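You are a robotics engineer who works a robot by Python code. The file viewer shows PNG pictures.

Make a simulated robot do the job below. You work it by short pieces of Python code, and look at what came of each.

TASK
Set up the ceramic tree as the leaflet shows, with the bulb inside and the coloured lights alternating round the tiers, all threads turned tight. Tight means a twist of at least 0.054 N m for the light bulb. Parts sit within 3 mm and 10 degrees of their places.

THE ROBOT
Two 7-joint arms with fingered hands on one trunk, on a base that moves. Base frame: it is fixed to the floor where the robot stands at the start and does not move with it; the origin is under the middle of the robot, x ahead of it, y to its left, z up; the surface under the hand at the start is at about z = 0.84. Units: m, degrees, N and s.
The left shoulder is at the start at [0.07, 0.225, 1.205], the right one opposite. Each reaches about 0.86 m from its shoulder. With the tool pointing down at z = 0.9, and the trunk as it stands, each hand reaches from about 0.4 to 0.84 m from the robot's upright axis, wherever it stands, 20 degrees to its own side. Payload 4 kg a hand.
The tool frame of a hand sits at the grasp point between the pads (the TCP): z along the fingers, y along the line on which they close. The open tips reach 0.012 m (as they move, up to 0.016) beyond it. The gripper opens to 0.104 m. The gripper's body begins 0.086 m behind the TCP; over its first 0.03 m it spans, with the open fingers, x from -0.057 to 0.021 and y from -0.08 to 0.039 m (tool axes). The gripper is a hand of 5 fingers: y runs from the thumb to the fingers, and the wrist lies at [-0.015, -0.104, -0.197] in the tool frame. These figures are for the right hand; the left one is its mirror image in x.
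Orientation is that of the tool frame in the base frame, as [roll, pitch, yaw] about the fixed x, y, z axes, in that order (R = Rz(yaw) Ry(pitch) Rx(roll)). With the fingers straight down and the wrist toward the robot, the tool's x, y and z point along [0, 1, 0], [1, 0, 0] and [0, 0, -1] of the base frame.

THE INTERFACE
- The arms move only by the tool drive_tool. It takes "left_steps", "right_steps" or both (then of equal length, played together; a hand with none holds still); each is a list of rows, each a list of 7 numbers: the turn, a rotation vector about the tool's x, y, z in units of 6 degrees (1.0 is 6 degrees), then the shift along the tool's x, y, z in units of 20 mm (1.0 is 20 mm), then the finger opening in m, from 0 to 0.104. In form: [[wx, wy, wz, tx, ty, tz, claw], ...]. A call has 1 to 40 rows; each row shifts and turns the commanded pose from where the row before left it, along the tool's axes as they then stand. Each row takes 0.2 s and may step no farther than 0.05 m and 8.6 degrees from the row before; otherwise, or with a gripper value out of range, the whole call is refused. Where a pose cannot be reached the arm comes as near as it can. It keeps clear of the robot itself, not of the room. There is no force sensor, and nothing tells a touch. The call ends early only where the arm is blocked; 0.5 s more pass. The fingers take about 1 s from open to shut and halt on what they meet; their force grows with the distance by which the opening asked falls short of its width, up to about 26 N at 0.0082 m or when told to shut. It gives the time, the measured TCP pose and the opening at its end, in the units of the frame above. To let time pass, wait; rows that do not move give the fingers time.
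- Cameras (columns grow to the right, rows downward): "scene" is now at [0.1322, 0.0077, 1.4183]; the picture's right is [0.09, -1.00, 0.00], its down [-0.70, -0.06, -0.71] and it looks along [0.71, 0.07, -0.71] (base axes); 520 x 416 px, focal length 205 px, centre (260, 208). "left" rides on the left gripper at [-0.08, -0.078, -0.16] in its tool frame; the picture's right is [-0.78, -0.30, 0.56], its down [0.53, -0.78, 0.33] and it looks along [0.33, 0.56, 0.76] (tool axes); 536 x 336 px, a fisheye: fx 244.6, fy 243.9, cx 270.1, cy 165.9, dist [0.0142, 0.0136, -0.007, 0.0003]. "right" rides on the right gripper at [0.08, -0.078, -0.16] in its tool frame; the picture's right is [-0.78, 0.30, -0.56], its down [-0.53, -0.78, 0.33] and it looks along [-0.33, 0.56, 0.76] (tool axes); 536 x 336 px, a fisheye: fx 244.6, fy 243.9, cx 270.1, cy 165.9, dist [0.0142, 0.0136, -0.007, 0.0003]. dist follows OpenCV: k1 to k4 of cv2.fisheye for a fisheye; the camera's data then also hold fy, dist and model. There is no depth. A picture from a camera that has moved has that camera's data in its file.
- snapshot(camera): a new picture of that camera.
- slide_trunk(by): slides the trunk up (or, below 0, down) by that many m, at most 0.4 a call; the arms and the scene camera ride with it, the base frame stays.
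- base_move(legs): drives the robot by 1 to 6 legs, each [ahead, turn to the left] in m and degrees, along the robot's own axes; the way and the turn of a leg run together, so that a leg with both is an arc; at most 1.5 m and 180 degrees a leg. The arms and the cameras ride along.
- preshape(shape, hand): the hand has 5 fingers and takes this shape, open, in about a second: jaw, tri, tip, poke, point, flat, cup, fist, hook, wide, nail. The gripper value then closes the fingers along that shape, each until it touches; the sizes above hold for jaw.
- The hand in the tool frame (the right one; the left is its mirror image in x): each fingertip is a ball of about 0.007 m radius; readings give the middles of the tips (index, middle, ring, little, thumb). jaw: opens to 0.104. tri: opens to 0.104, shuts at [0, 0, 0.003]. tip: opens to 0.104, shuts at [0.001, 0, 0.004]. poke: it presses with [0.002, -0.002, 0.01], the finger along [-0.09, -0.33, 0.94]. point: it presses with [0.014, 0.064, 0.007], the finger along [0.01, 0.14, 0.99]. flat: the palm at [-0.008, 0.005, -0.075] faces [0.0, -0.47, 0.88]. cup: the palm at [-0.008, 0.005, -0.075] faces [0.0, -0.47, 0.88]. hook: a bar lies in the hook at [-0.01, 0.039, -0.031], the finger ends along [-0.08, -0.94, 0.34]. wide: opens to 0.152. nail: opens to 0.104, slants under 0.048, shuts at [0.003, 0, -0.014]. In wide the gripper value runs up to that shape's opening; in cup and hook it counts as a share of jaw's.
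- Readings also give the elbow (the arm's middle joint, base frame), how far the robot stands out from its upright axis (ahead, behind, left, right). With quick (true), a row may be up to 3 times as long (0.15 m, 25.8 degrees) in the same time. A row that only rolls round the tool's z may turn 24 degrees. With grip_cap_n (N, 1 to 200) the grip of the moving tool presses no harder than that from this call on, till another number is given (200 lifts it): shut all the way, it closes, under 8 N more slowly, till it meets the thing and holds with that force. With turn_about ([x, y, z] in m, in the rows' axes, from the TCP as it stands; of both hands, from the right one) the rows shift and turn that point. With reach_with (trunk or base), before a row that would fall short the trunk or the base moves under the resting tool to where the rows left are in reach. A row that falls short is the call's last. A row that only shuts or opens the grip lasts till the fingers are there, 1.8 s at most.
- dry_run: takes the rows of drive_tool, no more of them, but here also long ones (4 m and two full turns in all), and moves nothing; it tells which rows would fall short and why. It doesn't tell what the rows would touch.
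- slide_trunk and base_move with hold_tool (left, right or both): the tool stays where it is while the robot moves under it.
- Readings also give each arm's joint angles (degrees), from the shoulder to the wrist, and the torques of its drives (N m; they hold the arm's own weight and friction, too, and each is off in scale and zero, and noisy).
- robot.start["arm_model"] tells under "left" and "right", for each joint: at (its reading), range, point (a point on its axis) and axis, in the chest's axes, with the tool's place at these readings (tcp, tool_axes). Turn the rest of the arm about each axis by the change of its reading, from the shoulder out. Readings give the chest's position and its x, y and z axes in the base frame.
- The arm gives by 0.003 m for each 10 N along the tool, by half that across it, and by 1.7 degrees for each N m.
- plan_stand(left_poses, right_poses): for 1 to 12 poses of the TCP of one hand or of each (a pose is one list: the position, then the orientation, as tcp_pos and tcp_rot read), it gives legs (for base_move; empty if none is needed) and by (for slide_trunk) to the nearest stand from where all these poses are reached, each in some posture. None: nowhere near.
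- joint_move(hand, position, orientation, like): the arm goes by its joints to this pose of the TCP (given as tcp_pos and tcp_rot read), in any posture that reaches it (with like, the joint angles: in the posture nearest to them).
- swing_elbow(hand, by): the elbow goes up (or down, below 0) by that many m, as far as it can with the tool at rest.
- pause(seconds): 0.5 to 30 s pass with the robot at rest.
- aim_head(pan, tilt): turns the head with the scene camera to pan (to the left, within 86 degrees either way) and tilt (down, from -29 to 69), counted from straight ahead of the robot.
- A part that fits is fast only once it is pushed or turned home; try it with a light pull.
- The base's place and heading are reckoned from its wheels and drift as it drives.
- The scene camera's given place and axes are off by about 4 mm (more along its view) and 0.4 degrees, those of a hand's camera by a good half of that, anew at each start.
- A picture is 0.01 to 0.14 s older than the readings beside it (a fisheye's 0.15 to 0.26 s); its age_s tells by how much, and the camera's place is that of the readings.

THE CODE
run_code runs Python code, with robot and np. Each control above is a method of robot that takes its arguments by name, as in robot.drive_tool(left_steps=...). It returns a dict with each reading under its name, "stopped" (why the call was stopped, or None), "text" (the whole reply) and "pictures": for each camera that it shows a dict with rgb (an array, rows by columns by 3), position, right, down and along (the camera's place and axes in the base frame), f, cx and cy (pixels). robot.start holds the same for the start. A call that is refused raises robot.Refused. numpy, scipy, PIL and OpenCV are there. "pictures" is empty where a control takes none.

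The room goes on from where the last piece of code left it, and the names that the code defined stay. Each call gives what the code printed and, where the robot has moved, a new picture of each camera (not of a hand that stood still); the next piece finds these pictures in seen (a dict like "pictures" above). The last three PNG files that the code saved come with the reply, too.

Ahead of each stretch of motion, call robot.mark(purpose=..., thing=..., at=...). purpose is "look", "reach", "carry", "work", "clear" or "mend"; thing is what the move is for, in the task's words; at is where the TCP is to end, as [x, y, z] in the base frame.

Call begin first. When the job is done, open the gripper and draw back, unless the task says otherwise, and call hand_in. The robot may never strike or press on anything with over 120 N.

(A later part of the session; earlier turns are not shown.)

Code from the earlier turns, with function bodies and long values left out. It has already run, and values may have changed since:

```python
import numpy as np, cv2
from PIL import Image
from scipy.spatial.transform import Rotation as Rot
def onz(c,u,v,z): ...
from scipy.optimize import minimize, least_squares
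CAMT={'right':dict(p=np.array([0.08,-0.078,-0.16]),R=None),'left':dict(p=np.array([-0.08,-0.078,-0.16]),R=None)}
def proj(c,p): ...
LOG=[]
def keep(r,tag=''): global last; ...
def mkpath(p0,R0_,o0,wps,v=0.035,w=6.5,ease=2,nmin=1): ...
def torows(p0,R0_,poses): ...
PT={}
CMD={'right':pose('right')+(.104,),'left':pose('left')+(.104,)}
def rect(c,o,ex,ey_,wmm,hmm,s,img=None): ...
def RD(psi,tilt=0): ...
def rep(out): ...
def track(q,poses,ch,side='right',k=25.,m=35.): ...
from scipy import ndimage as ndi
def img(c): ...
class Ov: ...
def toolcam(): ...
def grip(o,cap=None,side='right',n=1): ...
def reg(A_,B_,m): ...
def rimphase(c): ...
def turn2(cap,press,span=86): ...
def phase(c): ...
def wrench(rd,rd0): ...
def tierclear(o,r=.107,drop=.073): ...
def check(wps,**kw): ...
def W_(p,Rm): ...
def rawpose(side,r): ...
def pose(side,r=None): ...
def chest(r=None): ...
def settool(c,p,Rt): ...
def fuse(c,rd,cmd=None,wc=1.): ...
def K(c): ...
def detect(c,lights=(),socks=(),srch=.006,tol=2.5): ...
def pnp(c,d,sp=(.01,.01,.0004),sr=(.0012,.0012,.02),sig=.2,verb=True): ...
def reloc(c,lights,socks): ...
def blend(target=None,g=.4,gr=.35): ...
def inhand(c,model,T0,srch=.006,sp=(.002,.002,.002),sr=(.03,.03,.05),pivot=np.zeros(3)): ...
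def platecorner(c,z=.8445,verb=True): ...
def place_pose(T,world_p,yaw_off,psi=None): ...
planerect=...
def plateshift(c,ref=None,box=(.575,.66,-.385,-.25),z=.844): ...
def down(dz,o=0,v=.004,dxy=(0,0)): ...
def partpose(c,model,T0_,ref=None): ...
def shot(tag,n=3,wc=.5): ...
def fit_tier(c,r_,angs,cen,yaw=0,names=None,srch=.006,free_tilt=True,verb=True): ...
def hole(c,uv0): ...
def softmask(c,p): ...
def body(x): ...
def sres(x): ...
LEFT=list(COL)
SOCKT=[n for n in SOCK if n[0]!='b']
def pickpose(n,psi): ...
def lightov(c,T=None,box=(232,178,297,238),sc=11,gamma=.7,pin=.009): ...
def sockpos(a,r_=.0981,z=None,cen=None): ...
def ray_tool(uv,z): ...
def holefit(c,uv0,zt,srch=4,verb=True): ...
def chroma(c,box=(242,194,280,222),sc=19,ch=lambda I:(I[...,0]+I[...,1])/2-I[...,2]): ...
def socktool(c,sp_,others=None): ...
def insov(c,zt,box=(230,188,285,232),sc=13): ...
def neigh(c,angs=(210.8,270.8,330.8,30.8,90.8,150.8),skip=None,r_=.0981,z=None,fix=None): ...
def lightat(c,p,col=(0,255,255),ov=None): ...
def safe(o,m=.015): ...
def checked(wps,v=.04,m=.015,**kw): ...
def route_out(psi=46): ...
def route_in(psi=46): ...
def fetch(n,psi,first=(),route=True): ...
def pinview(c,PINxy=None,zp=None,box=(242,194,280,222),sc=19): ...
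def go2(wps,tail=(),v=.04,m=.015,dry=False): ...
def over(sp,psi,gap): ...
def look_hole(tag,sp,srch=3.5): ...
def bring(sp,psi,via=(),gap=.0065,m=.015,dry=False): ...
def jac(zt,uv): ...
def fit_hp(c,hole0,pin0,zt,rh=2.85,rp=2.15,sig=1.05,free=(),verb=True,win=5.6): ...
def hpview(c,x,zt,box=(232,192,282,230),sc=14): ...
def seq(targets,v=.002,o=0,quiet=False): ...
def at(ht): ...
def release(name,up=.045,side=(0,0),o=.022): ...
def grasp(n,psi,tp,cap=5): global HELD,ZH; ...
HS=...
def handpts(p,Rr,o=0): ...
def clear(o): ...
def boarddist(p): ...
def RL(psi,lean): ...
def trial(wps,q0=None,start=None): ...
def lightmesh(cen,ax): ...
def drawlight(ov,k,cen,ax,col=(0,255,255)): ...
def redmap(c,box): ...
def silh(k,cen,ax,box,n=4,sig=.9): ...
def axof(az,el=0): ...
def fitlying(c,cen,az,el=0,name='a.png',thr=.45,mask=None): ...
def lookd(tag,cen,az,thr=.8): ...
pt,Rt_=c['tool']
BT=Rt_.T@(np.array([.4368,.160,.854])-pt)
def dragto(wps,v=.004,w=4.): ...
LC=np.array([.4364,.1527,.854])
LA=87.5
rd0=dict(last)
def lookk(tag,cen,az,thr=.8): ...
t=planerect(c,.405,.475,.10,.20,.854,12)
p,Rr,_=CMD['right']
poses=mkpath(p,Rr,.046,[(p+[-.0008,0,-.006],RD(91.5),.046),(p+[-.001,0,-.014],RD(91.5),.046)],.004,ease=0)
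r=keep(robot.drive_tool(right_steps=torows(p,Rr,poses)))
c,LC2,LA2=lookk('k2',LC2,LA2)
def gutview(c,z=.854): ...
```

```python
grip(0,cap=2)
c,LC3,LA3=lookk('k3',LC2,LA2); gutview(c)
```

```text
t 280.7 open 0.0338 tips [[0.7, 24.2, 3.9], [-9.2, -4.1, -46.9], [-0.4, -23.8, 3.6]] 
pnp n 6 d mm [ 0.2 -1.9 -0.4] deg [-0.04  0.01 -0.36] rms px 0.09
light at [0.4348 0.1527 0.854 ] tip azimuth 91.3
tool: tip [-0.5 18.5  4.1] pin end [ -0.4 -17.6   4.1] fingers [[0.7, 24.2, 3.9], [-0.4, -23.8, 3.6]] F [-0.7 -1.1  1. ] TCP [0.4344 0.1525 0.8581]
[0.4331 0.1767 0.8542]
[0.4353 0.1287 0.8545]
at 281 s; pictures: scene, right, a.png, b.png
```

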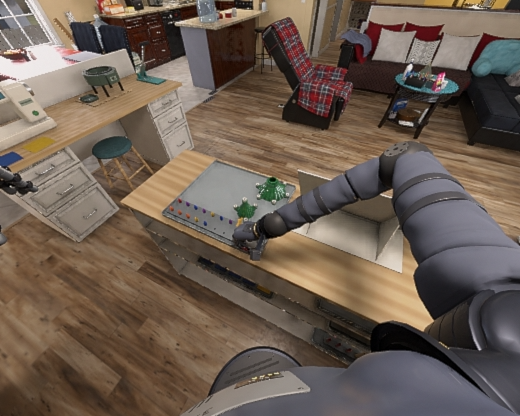

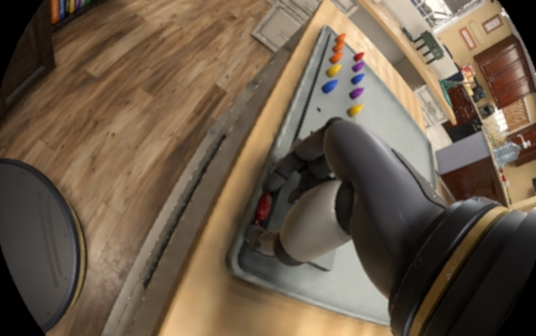

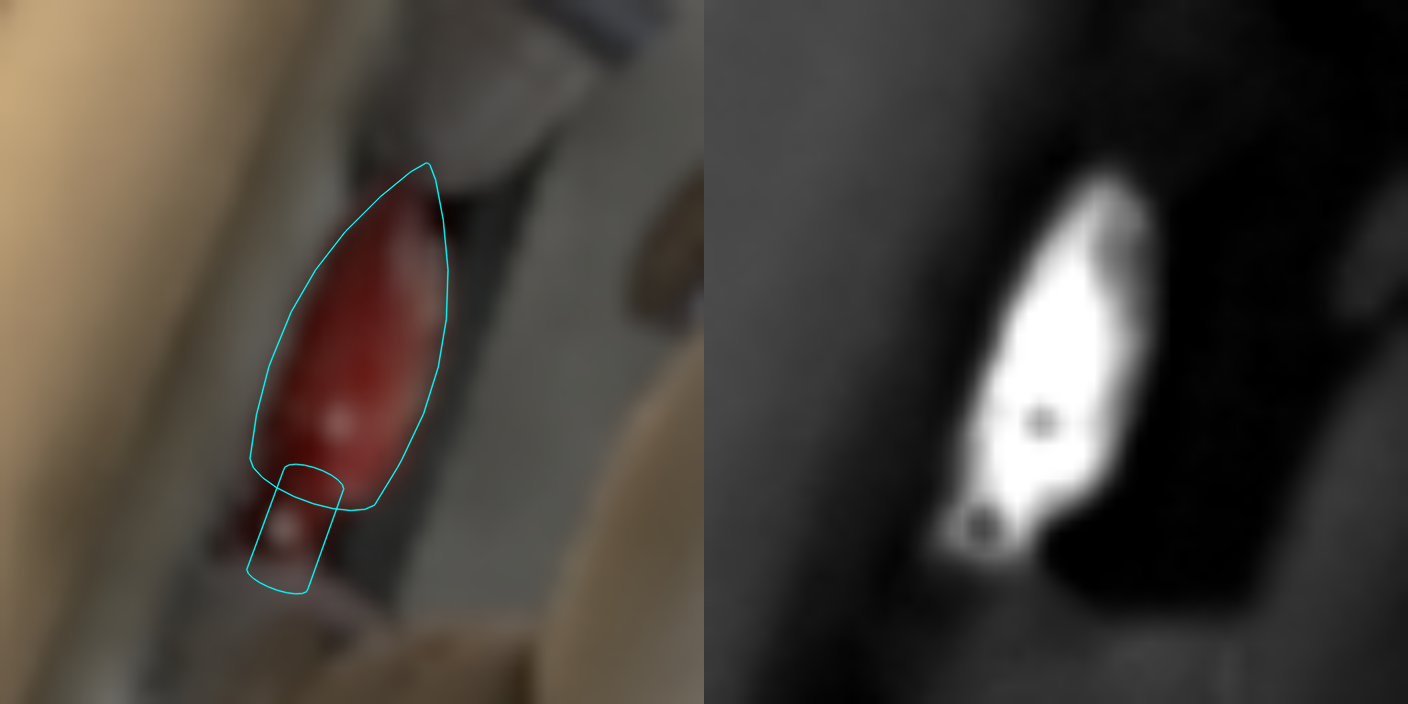

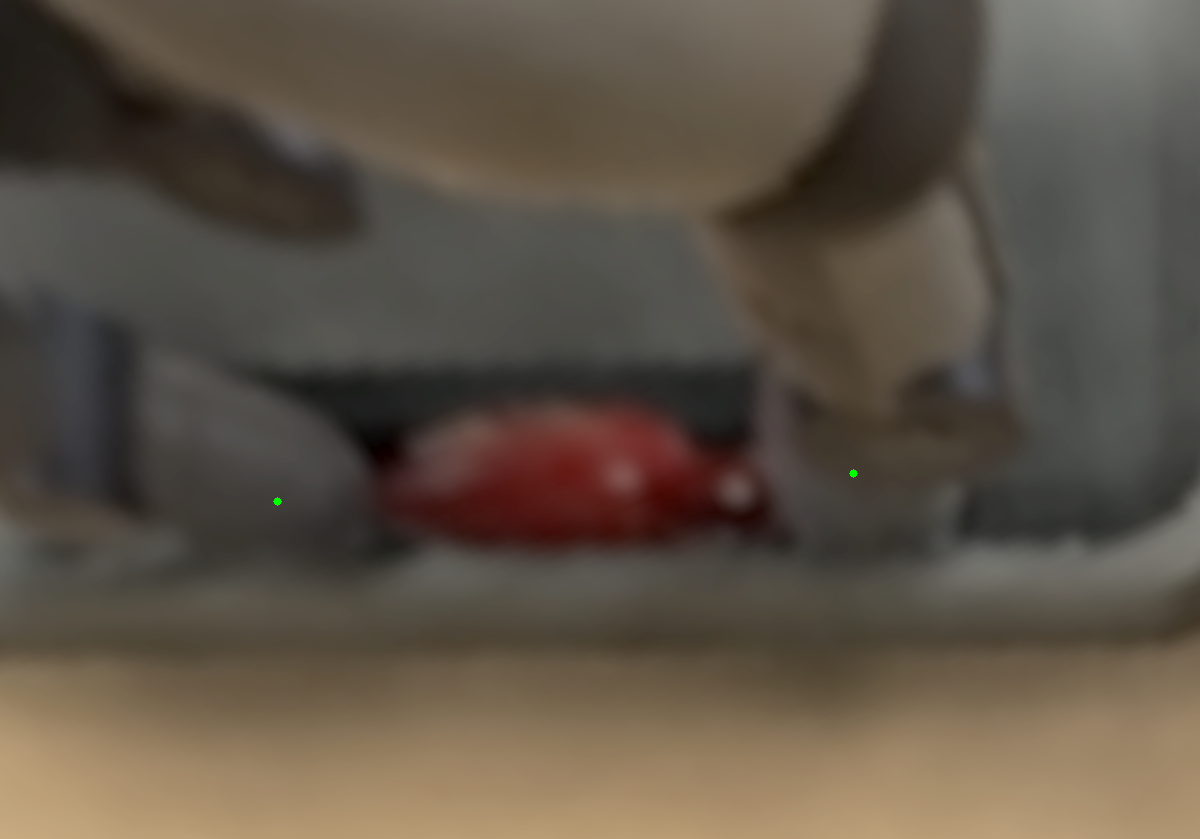

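```python
p,Rr,_=CMD['right']; robot.mark(purpose='mend',thing='red light',at=[.458,.150,.868])
poses=[(p+d,RD(a),0) for d,a in(([.0003,0,.005],91.5),([.001,0,.0115],92),([.007,-.001,.013],97),([.015,-.002,.0125],103),([.021,-.003,.011],109),([.0235,-.003,.0095],113))]
r=keep(robot.drive_tool(right_steps=torows(p,Rr,poses))); CMD['right']=poses[-1]; print(r['time'],r['stopped'],r['right_opening'],r['right_fingertips'],pose('right')[0],r['right_joint angles'])
c=shot('k4',3)
if r['right_opening']>.028: grip(.046,n=2); c=shot('k5',8)
tp=pnp(c,detect(c,LEFT,SOCKT),sp=(.002,.002,.0005)); settool(c,*tp); print(tp[0])
t=planerect(c,.41,.50,.10,.20,.863,10); Image.fromarray(np.clip((t/255.)**.7*255,0,255).astype(np.uint8)).save('a.png')
```

```text
282.4 None 0.0332 [[0.0003, 0.0234, 0.0038], [-0.0091, -0.0035, -0.051], [-0.0256, -0.0064, -0.0585], [-0.0357, -0.0083, -0.0632], [-0.0004, -0.0238, 0.0036]] [0.4581 0.1525 0.8673] [94.9, 24.8, -146.3, 90.8, 13.4, 5.3, 76.4]
t 284.1 open 0.048 tips [[0.3, 31.9, 3.5], [-8.2, -3.5, -46.8], [-0.3, -30.9, 2.7]] 
pnp n 1 d mm [ 0.1 -4.4 -0.3] deg [-0.02 -0.   -0.07] rms px 0.05
[0.4586 0.1475 0.8669]
at 284 s; pictures: scene, right, a.png
```

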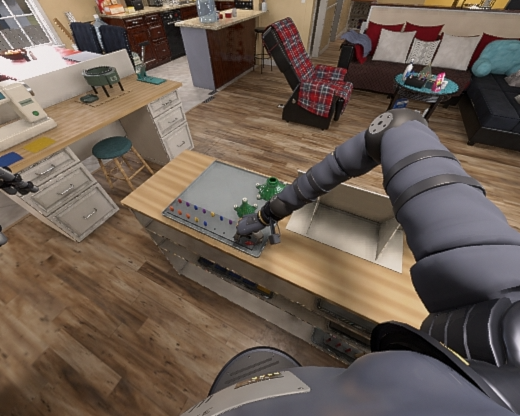

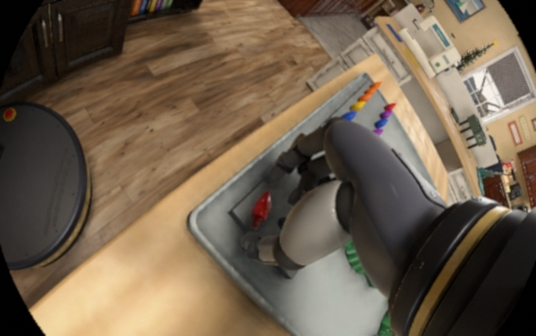

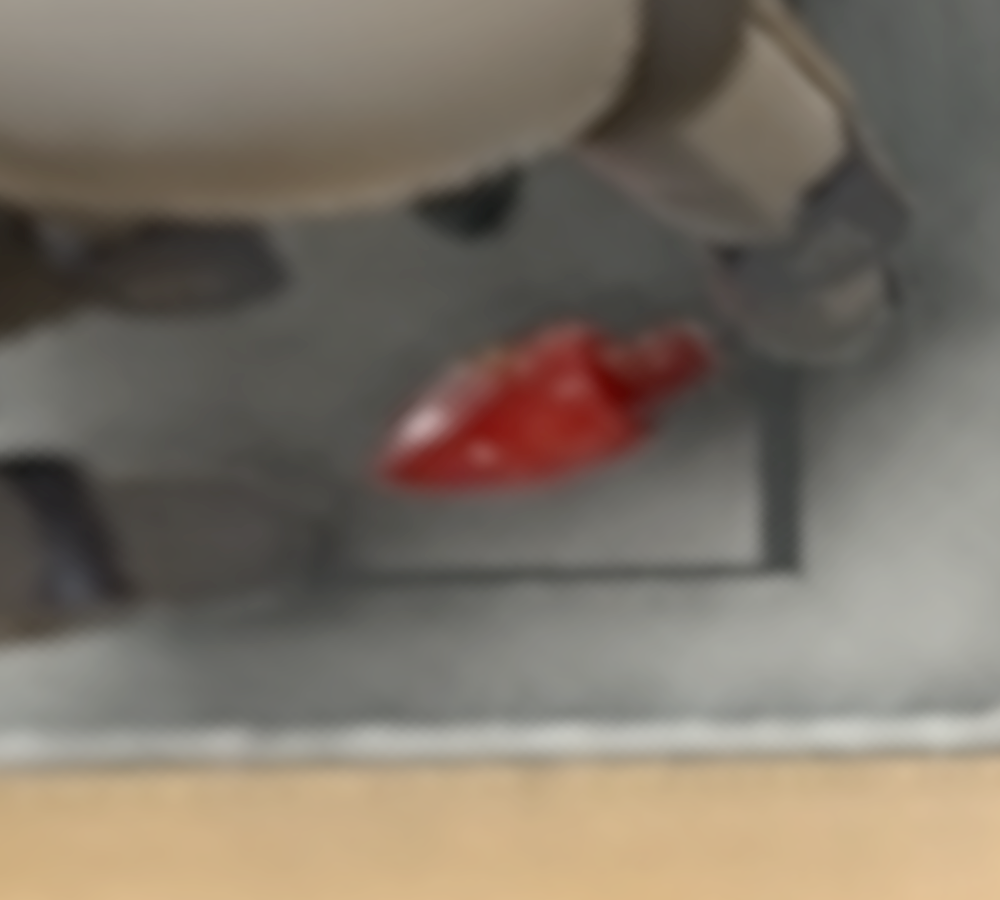

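```python
K5=c; fuse(K5,last,CMD['right'],.5); LC,LA=fitlying(K5,np.array([.459,.152,.863]),112,thr=.8,name='c.png')
def byt(tag,cam='right'): return [l['c'] for l in LOG if l['tag']==tag and l['cam']==cam][-1]
VS=[byt('liftF5'),byt('drag0'),byt('drag2'),byt('preF5')]
for c_ in (VS[0],VS[3]):
    settool(c_,*pnp(c_,detect(c_,LEFT,SOCKT),sp=(.01,.01,.0005)))
ims=[]
for c_ in VS:
    k=K(c_); ims.append(np.clip((rect(k,np.array([.478,.217,.925]),np.array([1.,0.0157,0]),np.array([0,0,-1.]),60,75,7)/255.)**.8*255,0,255).astype(np.uint8)); print(k['position'].round(3))
Image.fromarray(np.hstack(ims)).save('a.png')
ims=[]
for c_ in VS:
    u,v=proj(K(c_),np.array([.508,.217,.885])).round().astype(int); ims.append(Ov(c_,(u-30,v-30,u+30,v+30),7,gamma=.8).im)
Image.fromarray(np.hstack(ims)).save('b.png')
```

```text
light at [0.4585 0.1504 0.863 ] tip azimuth 112.5
pnp n 7 d mm [ 2.1 -0.3  0. ] deg [ 0.01  0.   -0.05] rms px 0.19
pnp n 7 d mm [ 0.5 -1.2 -0.3] deg [-0.02  0.01  0.02] rms px 0.13
[0.346 0.268 1.064]
[0.352 0.275 1.04 ]
[0.315 0.209 1.029]
[0.347 0.268 1.056]
at 284 s; pictures: c.png, a.png, b.png
```

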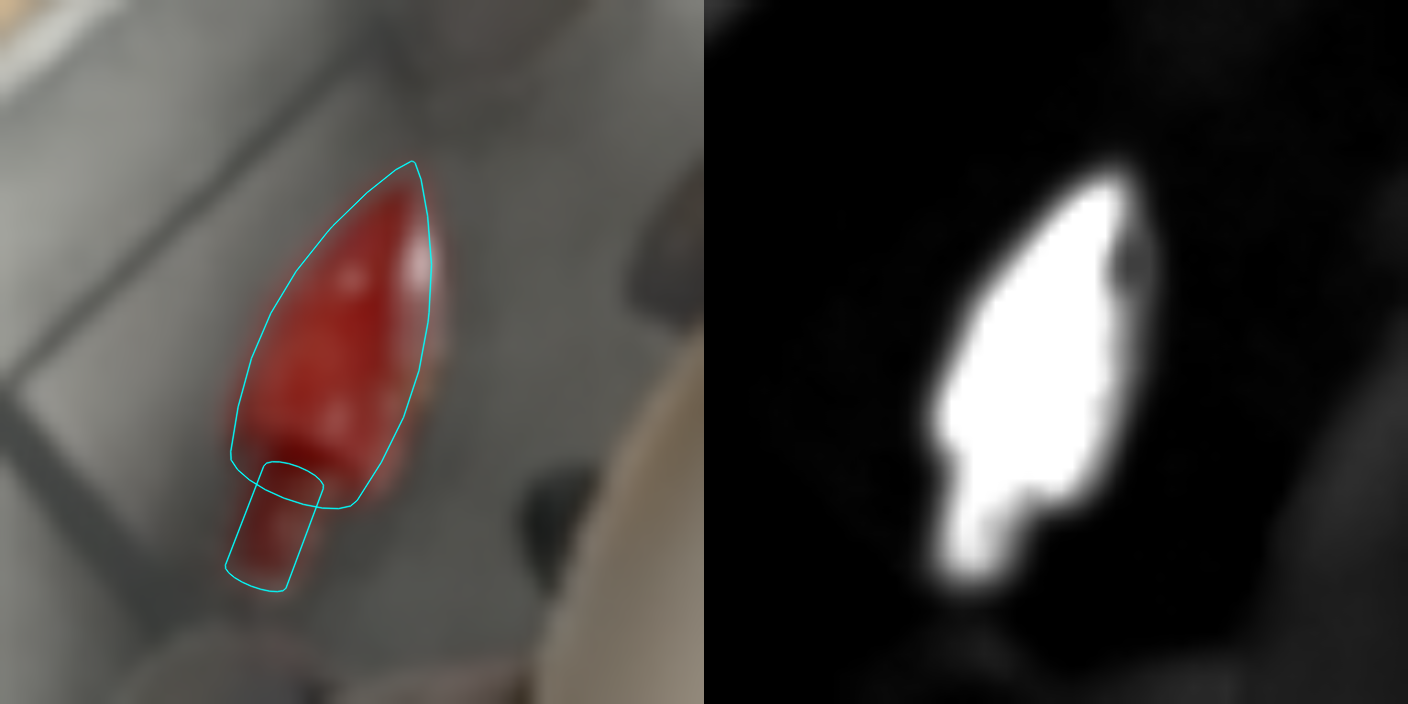

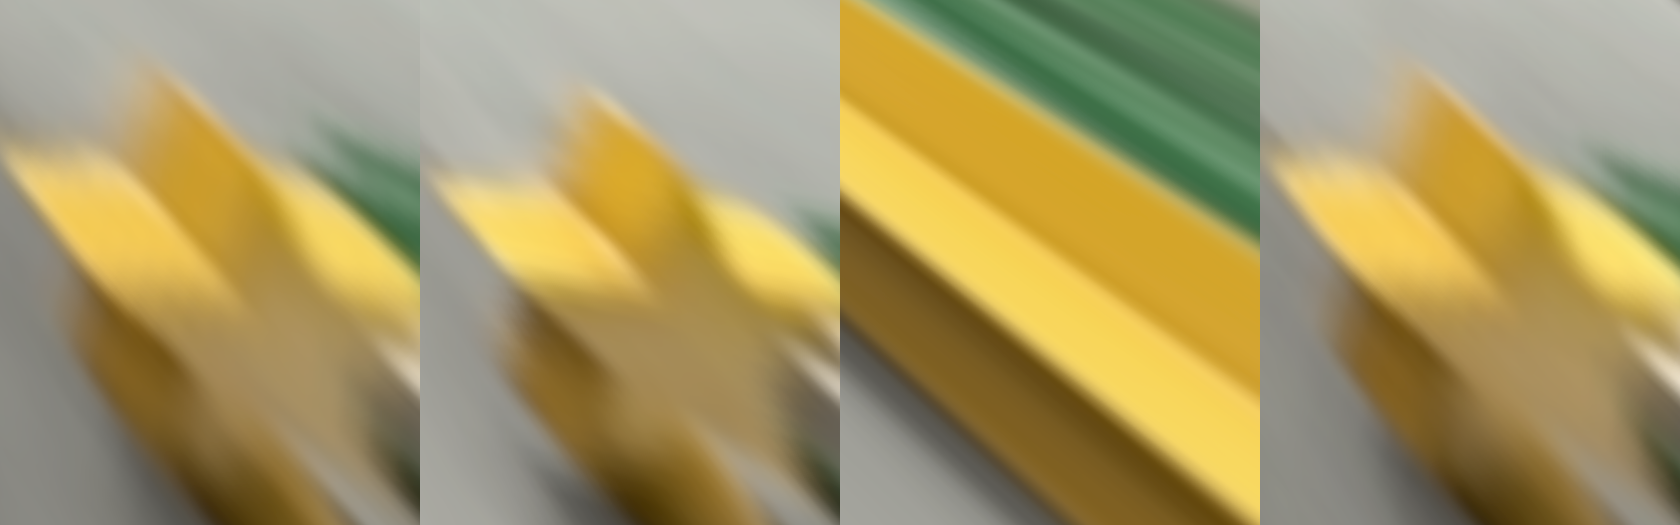

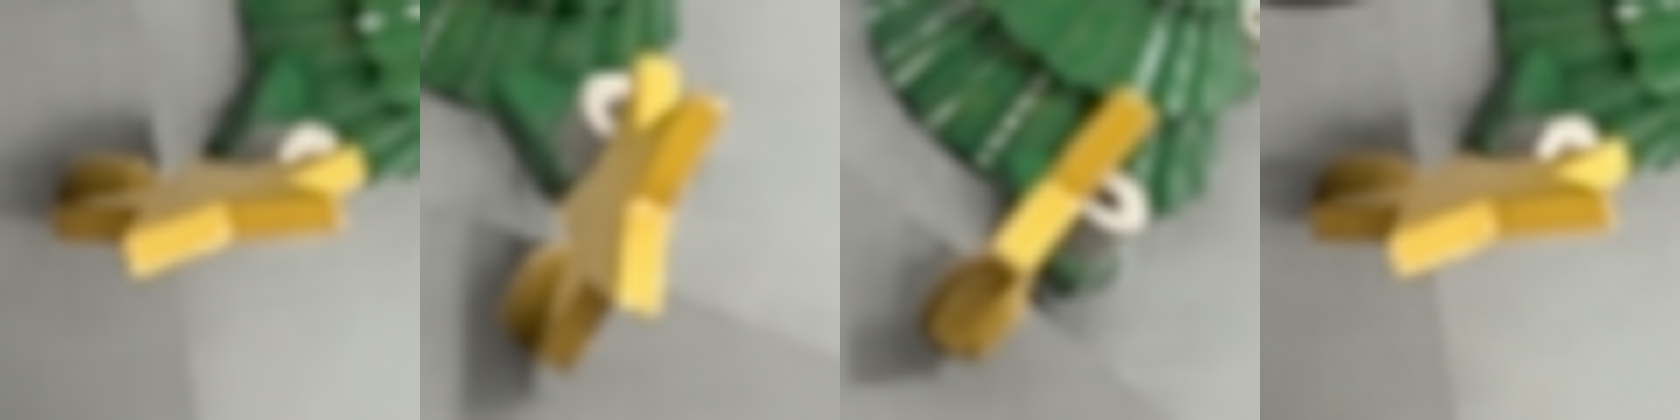

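```python
def starpolys(x,Rm=None,org=None):
    # x: cx,cy,zc,R,r,t,foot r,foot h,yaw (mm, rad)
    cx,cy,zc,R_,r_,t,fr,fh,yw=x[:9]; a=np.radians(90+36*np.arange(10)); rr=np.where(np.arange(10)%2==0,R_,r_); P2=np.stack([rr*np.cos(a),rr*np.sin(a)+zc],1)
    out=[]
    for i in range(0,10,2):
        q=np.array([P2[i],P2[(i+1)%10],[0,zc],P2[i-1]]); out.append(np.array([[u,s*t/2,w] for u,w in q for s in(-1,1)]))
    b=np.linspace(0,2*np.pi,16,endpoint=False); out.append(np.array([[rad*np.cos(k),rad*np.sin(k),h] for rad,h in((fr,0),(x[9],fh)) for k in b]))
    Rm=Rot.from_rotvec([0,0,yw]).as_matrix() if Rm is None else Rm; org=np.array([cx,cy,857.])*1e-3 if org is None else org
    return [p*1e-3@Rm.T+org for p in out]
def psil(k,polys,box,n=4,sig=.9):
    M=np.zeros(((box[3]-box[1])*n,(box[2]-box[0])*n),np.uint8)
    for P_ in polys:
        h=cv2.convexHull(((proj(k,P_)-box[:2]+.5)*n-.5).astype(np.float32))[:,0]; cv2.fillConvexPoly(M,np.round(h*16).astype(np.int32),255,cv2.LINE_AA,4)
    return cv2.resize(cv2.GaussianBlur(M.astype(np.float32)/255,(0,0),sig*n),(box[2]-box[0],box[3]-box[1]),interpolation=cv2.INTER_AREA)
def goldmap(c,box):
    I=img(c)[box[1]:box[3],box[0]:box[2]].astype(float); return np.clip(((I[...,0]-I[...,2])/(I.sum(2)/3+15)-.08)/.36,0,1)
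cand=[(i,l['tag']) for i,l in enumerate(LOG) if l['cam']=='right' and l['tag'] in('over','stand2','flip','prebulb','bulb_lift','pre_turn','turned','pre_big','big_open','big_lift','preF7','preF6','liftF6')]
ims=[]
for i,t in cand:
    c_=LOG[i]['c']; u,v=proj(K(c_),np.array([.508,.217,.885])).round().astype(int); print(i,t,u,v,K(c_)['position'].round(2))
    if 30<u<506 and 30<v<306: im=Ov(c_,(u-30,v-30,u+30,v+30),5,gamma=.8).im; cv2.putText(im,str(i),(5,25),0,.8,(255,0,0),2); ims.append(im)
while len(ims)%5: ims.append(ims[0]*0)
Image.fromarray(np.vstack([np.hstack(ims[j:j+5]) for j in range(0,len(ims),5)])).save('a.png')
```

```text
10 over 102 264 [0.55 0.22 1.38]
12 stand2 101 170 [0.48 0.05 1.38]
15 flip 274 287 [0.34 0.18 1.29]
16 prebulb 216 167 [0.37 0.2  1.12]
19 bulb_lift 185 152 [0.39 0.17 1.13]
56 pre_turn 175 262 [0.45 0.24 1.18]
57 turned 173 262 [0.45 0.24 1.18]
58 pre_big 119 450 [0.58 0.42 1.13]
59 big_open 127 480 [0.58 0.42 1.08]
61 big_lift 123 453 [0.58 0.41 1.12]
76 preF7 303 206 [0.35 0.18 1.06]
94 preF6 313 248 [0.34 0.23 1.06]
97 liftF6 303 250 [0.35 0.23 1.07]
at 284 s; pictures: a.png
```

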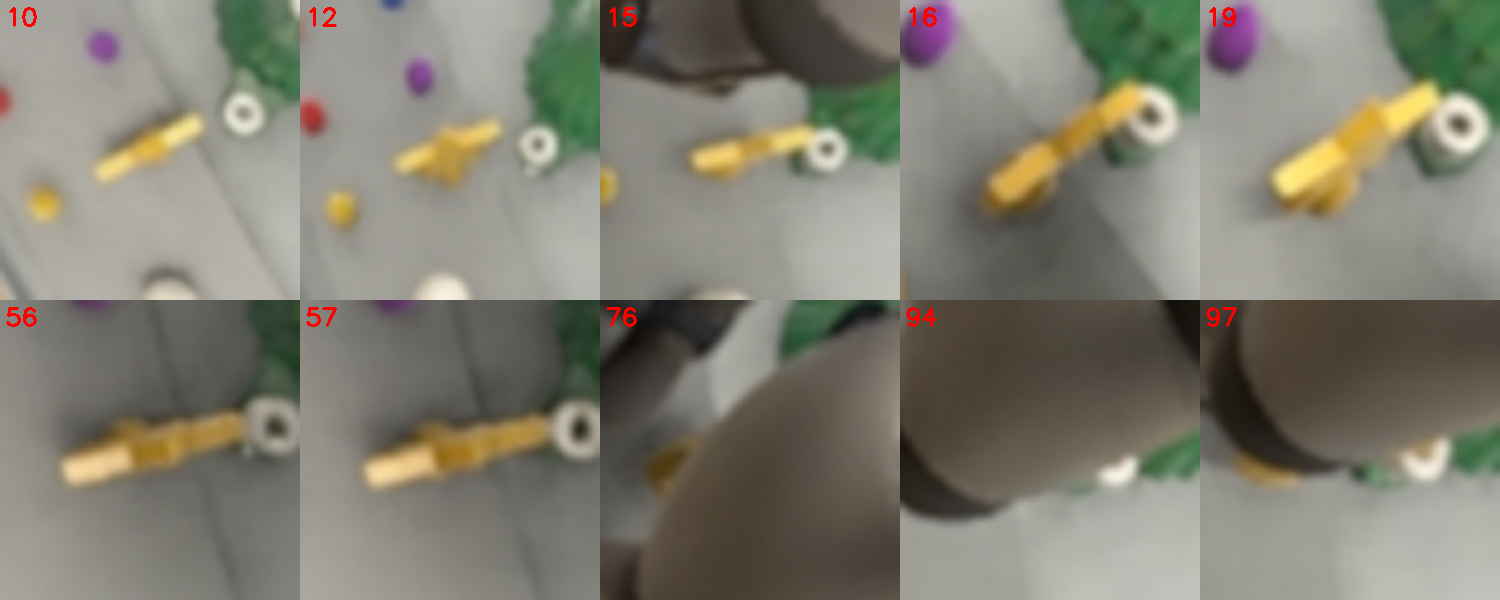

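```python
V2=VS[:3]+[dict(LOG[i]['c']) for i in (19,56)]
for c_ in V2[3:]:
    if 'tool' not in c_: fuse(c_,LOG[19]['r'] if c_ is V2[3] else LOG[56]['r'])
    settool(c_,*pnp(c_,detect(c_,['F%d'%i for i in range(8)]+['K%d'%i for i in range(7)],SOCKT),sp=(.01,.01,.001)))
KS=[K(c_) for c_ in V2]; BX=[]
for k in KS:
    u,v=proj(k,np.array([.508,.217,.885])).round().astype(int); BX.append((u-30,v-30,u+30,v+30))
YS=[goldmap(c_,b) for c_,b in zip(V2,BX)]
def f(x): return np.concatenate([(psil(k,starpolys(x),b)-y).ravel() for k,b,y in zip(KS,BX,YS)])
x=np.array([508.3,217.5,32,24,10,6,7,12,.016,5.]); st=np.array([.4,.4,.5,.5,.5,.4,.4,1,.02,.5])
s=least_squares(f,x,jac=lambda x:np.stack([(f(x+e)-f(x-e))/2/e.sum() for e in np.diag(st)],1),x_scale=st,loss='soft_l1',f_scale=.3,max_nfev=30); STAR=s.x; print(STAR.round(2))
ims=[]
for c_,k,b in zip(V2,KS,BX):
    ov=Ov(c_,b,6,gamma=.8)
    for P_ in starpolys(STAR):
        h=cv2.convexHull(ov.px(proj(k,P_)).astype(np.float32))[:,0]; cv2.polylines(ov.im,[np.round(h*16).astype(np.int32)],True,(0,0,255),1,cv2.LINE_AA,4)
    ims.append(ov.im)
Image.fromarray(np.hstack(ims)).save('a.png')
```

```text
pnp n 19 d mm [ 0.4  0.4 -1. ] deg [-0.01 -0.03  0.01] rms px 0.07
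pnp n 21 d mm [ 0.3 -0.3 -0.6] deg [-0.12  0.03  0.05] rms px 0.1
[509.18 217.79  26.74  24.13   8.12   8.93   7.21   8.86   0.01   7.36]
at 284 s; pictures: a.png
```

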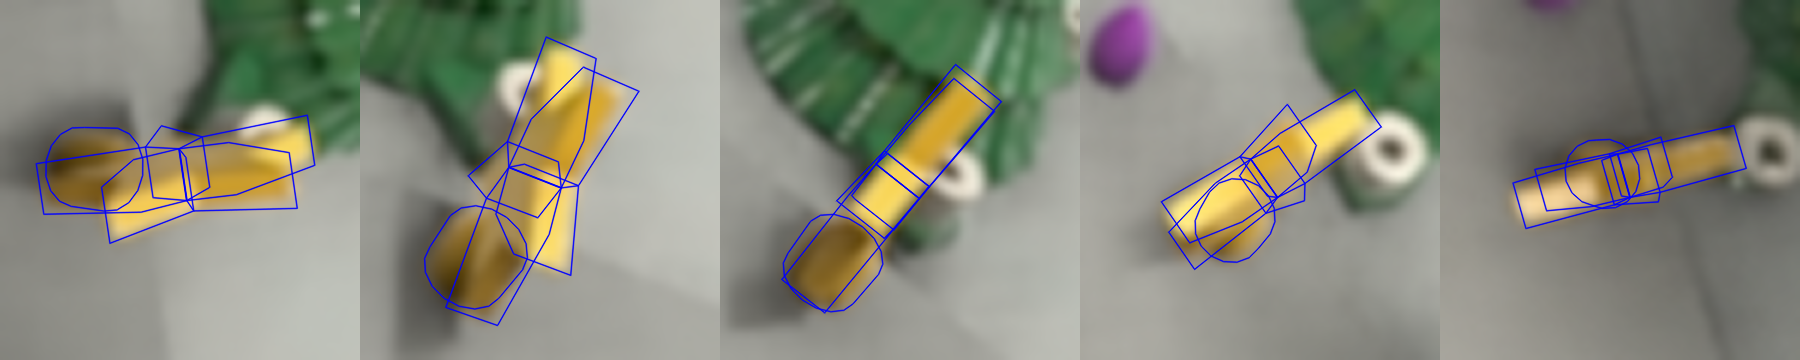

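```python
HT=np.array([[.0005,.012,.004,.007],[.003,.023,-.004,.008],[.008,.033,-.022,.009],[.011,.031,-.045,.010],[.012,.028,-.07,.012],
 [-.009,-.003,-.047,.008],[-.009,0,-.028,.009],[-.009,.02,-.02,.010],[-.008,.027,-.045,.010],[-.008,.028,-.072,.012]]+HS[10:].tolist())
def hpts(p,Rr,o=0,H0=None):
    H=(HS if H0 is None else H0).copy(); d=max(o-.008,0)/2; w=np.clip((H[:,2]+.07)/.07,0,1); n=10 if H0 is None else 5; H[:n,1]+=d*w[:n]; H[17:22,1]-=d*w[17:22]; return H[:,:3]@Rr.T+p,H[:,3]
STARPTS=np.array([[.5088+.021*np.cos(a),.2175,.884+.021*np.sin(a),.004] for a in np.radians(90+72*np.arange(5))]+[[.5088,.2175,.884,.011]])
def trayobs(skip=()):
    O=[np.r_[PT[n]+[0,0,dz],r] for n in LEFT if n not in skip for dz,r in((0,.006),(.012,.003))]; return np.vstack([O,STARPTS])
def trayclear(poses,H0=None,skip=()):
    O=trayobs(skip); best=(1,None); zmin=1
    for i,(p,Rr,o) in enumerate(poses):
        P_,r_=hpts(p,Rr,o,H0); cm=p+Rr@CAMT['right']['p']; P2=np.vstack([P_,cm]); r2=np.r_[r_,.03]
        D=np.linalg.norm(P2[:,None]-O[None,:,:3],axis=2)-r2[:,None]-O[None,:,3]
        if D.min()<best[0]: best=(D.min(),i,np.unravel_index(D.argmin(),D.shape))
        zmin=min(zmin,(P_[:,2]-r_)[[j for j in range(len(r_)) if j not in(0,17)]].min())
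    print('   nearest thing %.0f mm'%(best[0]*1e3),best[1:],'lowest knuckle %.4f'%zmin,'cam',cm.round(3))
PC=np.array([0,0,.0037])
def leanpose(b,psi,lean): Rg=RL(psi,lean); return np.array(b)-Rg@PC,Rg
b=LC+axof(LA)*(-.0015)+[0,0,.0015]; psi2=LA-90
p,Rr,_=CMD['right']
wps=[(p+[0,0,.016],RD(110),.04),leanpose(b+[-.012,-.004,.028],65,25)+(.03,),leanpose(b+[0,0,.024],psi2,55)+(.026,),leanpose(b+[0,0,.014],psi2,55)+(.026,)]
poses=mkpath(p,Rr,.046,wps,.04); print(len(poses),robot.dry_run(right_steps=torows(p,Rr,poses))['text'][:160]); print(rep(track(last['right_joint angles'],poses,chest(),k=0))); trayclear(poses,HT)
trayclear([leanpose(b,psi2,55)+(.026,)],HT)
for nm,h in (('bulb',[.4842,.1615,.866]),('F7',[.4581,.2166,.866]),('F6',[.4575,.2586,.866]),('F5',[.4569,.3004,.866])):
    for ps in(22,0,-15): print(nm,ps); trayclear([leanpose(h,ps,-35)+(.022,)],HT)
```

```text
19 every row is in reach
right fingertips at the last pose, as now bent (base frame): [[0.489, 0.162, 0.878], [0.441, 0.183, 0.914], [0.439, 0.179, 0.932], [0.439,
elb 147 fore 58 wr 60 cam 186 hand 145 | err 0 74:98 -12:27 -146:-130 56:110 9:63 -104:3 75:94 step 10
   nearest thing 7 mm (18, (np.int64(3), np.int64(25))) lowest knuckle 0.8725 cam [0.318 0.286 0.906]
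   nearest thing 7 mm (0, (np.int64(3), np.int64(25))) lowest knuckle 0.8585 cam [0.318 0.286 0.892]
bulb 22
   nearest thing 29 mm (0, (np.int64(1), np.int64(29))) lowest knuckle 0.8605 cam [0.422 0.107 1.047]
bulb 0
   nearest thing 40 mm (0, (np.int64(1), np.int64(29))) lowest knuckle 0.8605 cam [0.406 0.134 1.047]
bulb -15
   nearest thing 45 mm (0, (np.int64(0), np.int64(29))) lowest knuckle 0.8605 cam [0.402 0.156 1.047]
F7 22
   nearest thing -4 mm (0, (np.int64(2), np.int64(29))) lowest knuckle 0.8605 cam [0.396 0.162 1.047]
F7 0
   nearest thing -2 mm (0, (np.int64(2), np.int64(29))) lowest knuckle 0.8605 cam [0.38  0.189 1.047]
F7 -15
   nearest thing 4 mm (0, (np.int64(1), np.int64(26))) lowest knuckle 0.8605 cam [0.375 0.211 1.047]
F6 22
   nearest thing -8 mm (0, (np.int64(12), np.int64(29))) lowest knuckle 0.8605 cam [0.395 0.204 1.047]
F6 0
   nearest thing -1 mm (0, (np.int64(8), np.int64(25))) lowest knuckle 0.8605 cam [0.379 0.231 1.047]
F6 -15
   nearest thing 4 mm (0, (np.int64(8), np.int64(25))) lowest knuckle 0.8605 cam [0.375 0.253 1.047]
F5 22
   nearest thing -5 mm (0, (np.int64(16), np.int64(24))) lowest knuckle 0.8605 cam [0.394 0.246 1.047]
F5 0
   nearest thing 7 mm (0, (np.int64(16), np.int64(25))) lowest knuckle 0.8605 cam [0.379 0.273 1.047]
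F5 -15
   nearest thing 11 mm (0, (np.int64(1), np.int64(20))) lowest knuckle 0.8605 cam [0.374 0.294 1.047]
at 284 s; pictures: scene
```

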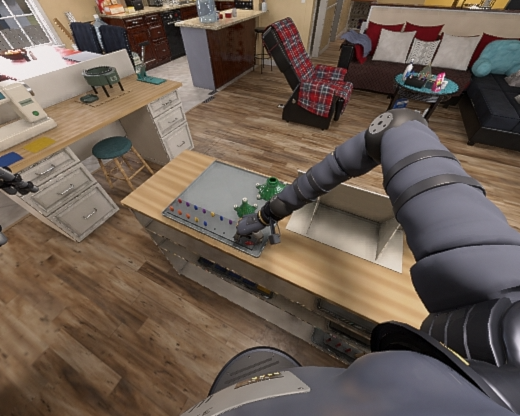

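```python
robot.mark(purpose='mend',thing='red light',at=[float(x) for x in leanpose(b,psi2,55)[0]])
checked(wps,m=.01)
c=shot('lean0',8); print(detect(c,LEFT,SOCKT).keys())
k=K(c); u,v=proj(k,LC).round().astype(int); box=(u-45,v-45,u+45,v+35); ov=Ov(c,box,10,gamma=.7); drawlight(ov,k,LC,axof(LA)); Image.fromarray(ov.im).save('a.png'); print(last['right_fingertips'])
```

```text
19 rows every row is in reach | elb 147 fore 58 wr 60 cam 186 hand 145 | err 0 74:98 -12:27 -146:-130 56:110 9:63 -104:3 75:94 step 10
t 288.4 stopped None pos [0.4574 0.1516 0.8802] err mm [-0.5 -0.1 -0.4] deg [0.1 0.  0. ] open 0.0269 q [64.1, -6.5, -111.4, 56.5, 38.9, -112.7, 75.7]
dict_keys(['K6'])
[[0.0001, 0.0198, 0.0041], [-0.0082, -0.0035, -0.0468], [-0.0251, -0.0072, -0.0547], [-0.0354, -0.0079, -0.0608], [-0.0002, -0.0217, 0.0033]]
at 288 s; pictures: scene, right, a.png
```

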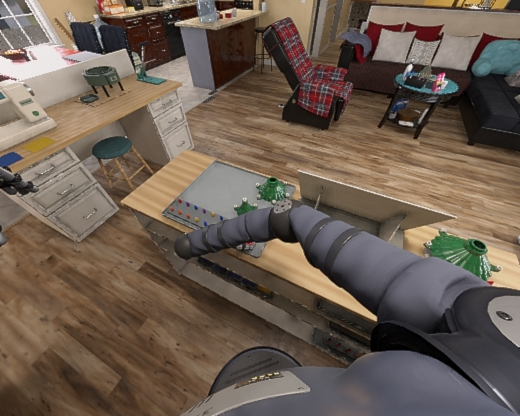

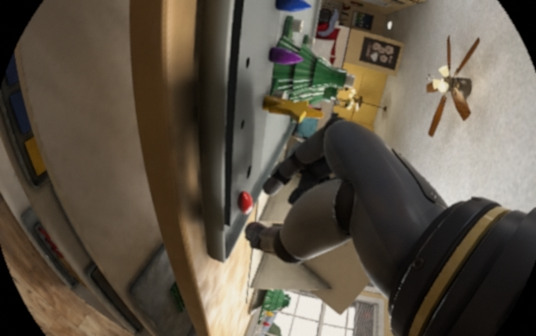

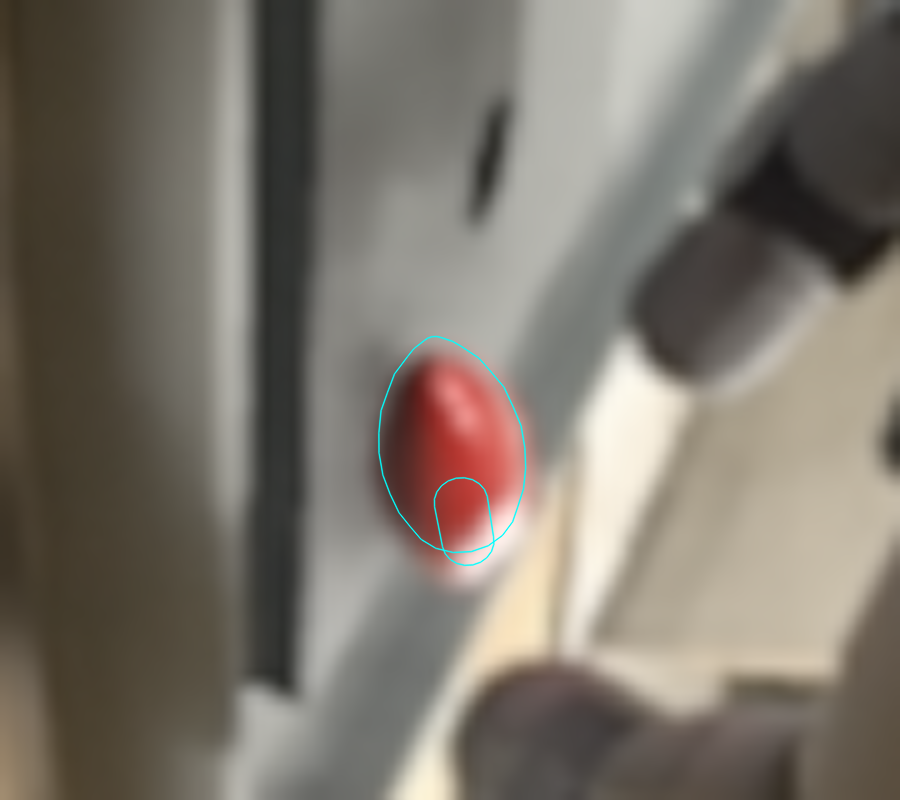

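```python
for n in ('F5','F6','F7'): PT['h'+n]=np.r_[PT[n][:2],.857]
def darkblob(c,w,R_=7):
    uv=proj(K(c),w); u,v=uv.round().astype(int); I=img(c).mean(2)[v-R_-3:v+R_+4,u-R_-3:u+R_+4]; bg=cv2.morphologyEx(I.astype(np.float32),cv2.MORPH_CLOSE,np.ones((R_+4,R_+4))); D=cv2.GaussianBlur((bg-I).astype(np.float32),(0,0),.6)
    yy,xx=np.mgrid[:D.shape[0],:D.shape[1]]; G=np.exp(-((xx-R_-3)**2+(yy-R_-3)**2)/2/5.**2); i,j=np.unravel_index((D*G).argmax(),D.shape); lab,_=ndi.label(D>.45*D[i,j]); m=(lab==lab[i,j])*D
    cy,cx=ndi.center_of_mass(m); return np.array([u-R_-3+cx,v-R_-3+cy])
# bulb hole from the straight-down view
cb=V2[3]; q=planerect(cb,.474,.494,.1515,.1715,.857,10).mean(2); m=q<(q.min()+np.median(q))/2; cy,cx=ndi.center_of_mass(m); PT['hb']=np.array([.494-(cy+.5)*1e-4,.1715-(cx+.5)*1e-4,.857]); print(PT['hb'],'dia',2*np.sqrt(m.sum()/np.pi)/10)
L0=c; d={n:darkblob(c,PT[n]) for n in('hF6','hF7','hb')}; d.update(detect(c,['K6','K5']))
for n in d: print(n,d[n].round(1),(d[n]-proj(K(c),PT[n])).round(1))
tp=pnp(c,d,sp=(.003,.003,.001),sr=(.003,.003,.004)); settool(c,*tp)
k=K(c); ov=Ov(c,box,10,gamma=.7); drawlight(ov,k,LC,axof(LA)); Image.fromarray(ov.im).save('a.png'); print('belly - pinch centre',((b-(tp[0]+tp[1]@PC))*1e3).round(1))
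```

```text
[0.4842 0.1609 0.857 ] dia 10.945277920826474
hF6 [247.3  61.9] [-0.5 -1.9]
hF7 [242.2 123.7] [-0.5 -1.3]
hb [248.2 172.4] [-1.1  0.3]
K6 [285.5  56.5] [ 1.8 -0.8]
pnp n 4 d mm [ 2.5 -1.4  0.1] deg [-0.26  0.24  0.47] rms px 0.51
belly - pinch centre [ -2.    1.1 -14.1]
at 288 s; pictures: a.png
```

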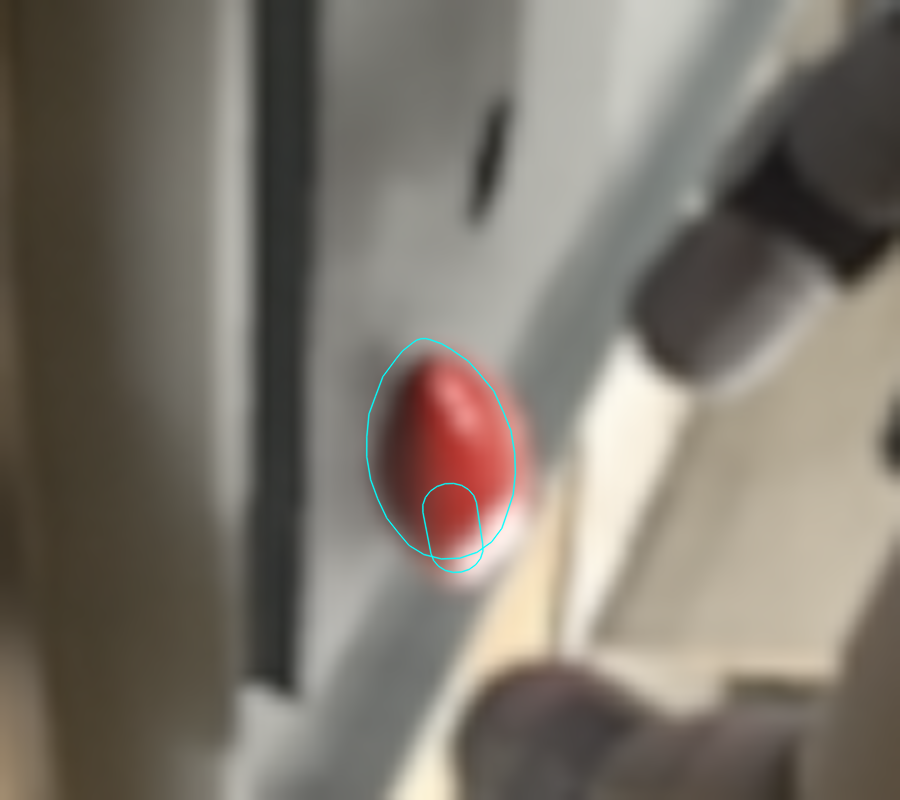

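```python
rd0=dict(last); p=CMD['right'][0]
seq([p+[-.0023,.0004,-.006],p+[-.0024,.0004,-.0135]],v=.004,o=.026); print(wrench(last,rd0)[0])
c=shot('lean1',8); tc=toolcam()
def tipview(c,name='a.png',box=(235,180,295,235),sc=14):
    ov=Ov(c,box,sc,gamma=.6)
    T_=[np.array(c['rd']['right_fingertips'][f]) for f in(0,4)]
    for t in T_:
        uv=ov.px(proj(tc,t)); cv2.circle(ov.im,tuple(int(x) for x in np.ravel(uv)),int(.007/np.linalg.norm(t-tc['position'])*tc['f']*sc),(0,255,0),1)
    ov.line(tc,T_,(0,255,0)); return ov
ov=tipview(c); AXT=c['tool'][1].T@axof(LA); drawlight(ov,tc,PC+AXT*.0015+c['tool'][1].T@[0,0,-.001],AXT); Image.fromarray(ov.im).save('a.png'); print(AXT)
```

```text
t 289.6  pos [0.4555 0.1532 0.8663] err [ 0.   1.1 -0.8]
[-1.6  0.5  0.7]
[ 0.5749  0.0002 -0.8182]
at 290 s; pictures: scene, right, a.png
```

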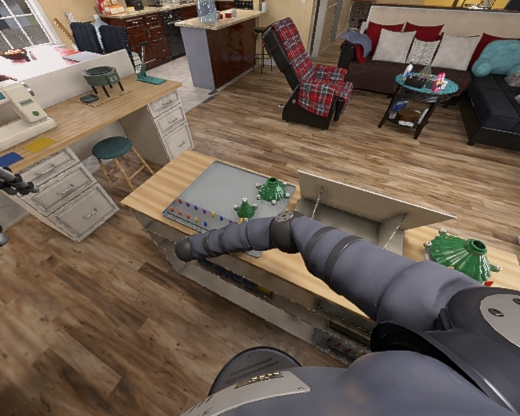

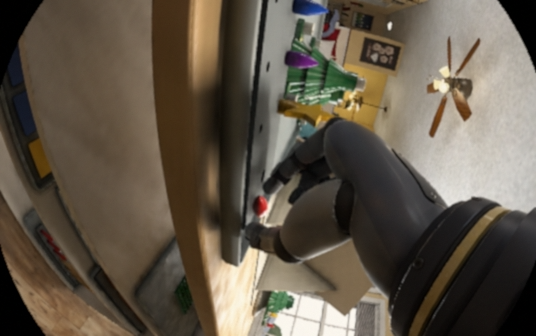

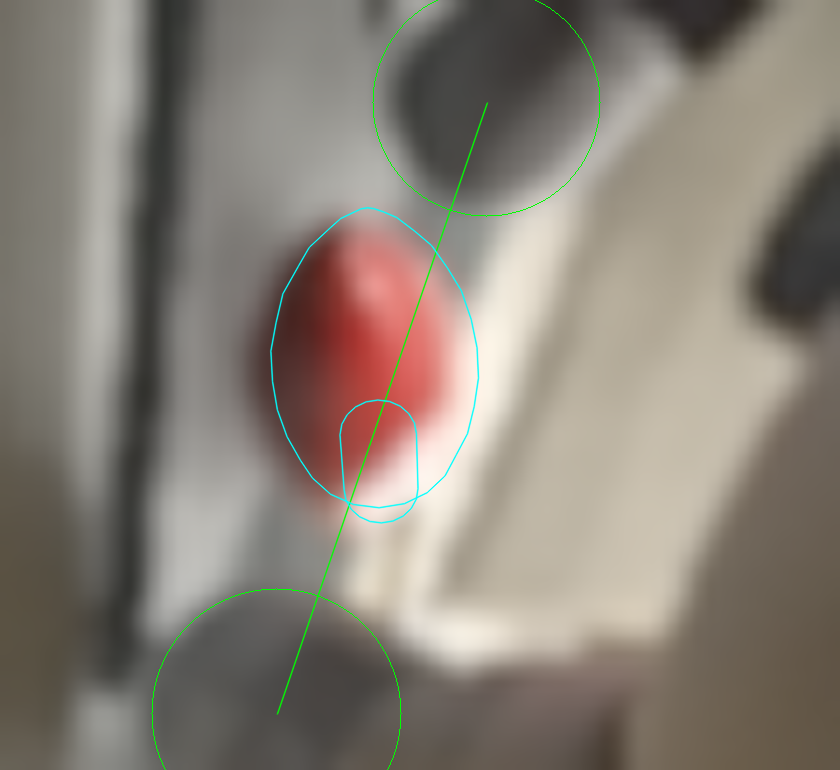

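```python
p=CMD['right'][0]; seq([p+[0,0,-.0017]],o=.026); print(wrench(last,rd0)[0])
ca=shot('lean2',5); grip(0,cap=2); c=shot('lean3',5)
ims=[]
for c_ in (ca,c):
    ov=tipview(c_,sc=12); drawlight(ov,tc,PC+AXT*.0015+c['tool'][1].T@[0,0,-.001],AXT); ims.append(ov.im)
Image.fromarray(np.hstack(ims)).save('a.png')
```

```text
t 290.4  pos [0.4548 0.1537 0.8669] err [-0.7  1.6  1.5]
[-1.4 -0.4 -1.2]
t 291.7 open 0.0062 tips [[0.9, 11.6, 4.9], [-7.2, -3.2, -50.0], [0.6, -13.2, 2.6]]
at 292 s; pictures: scene, right, a.png
```

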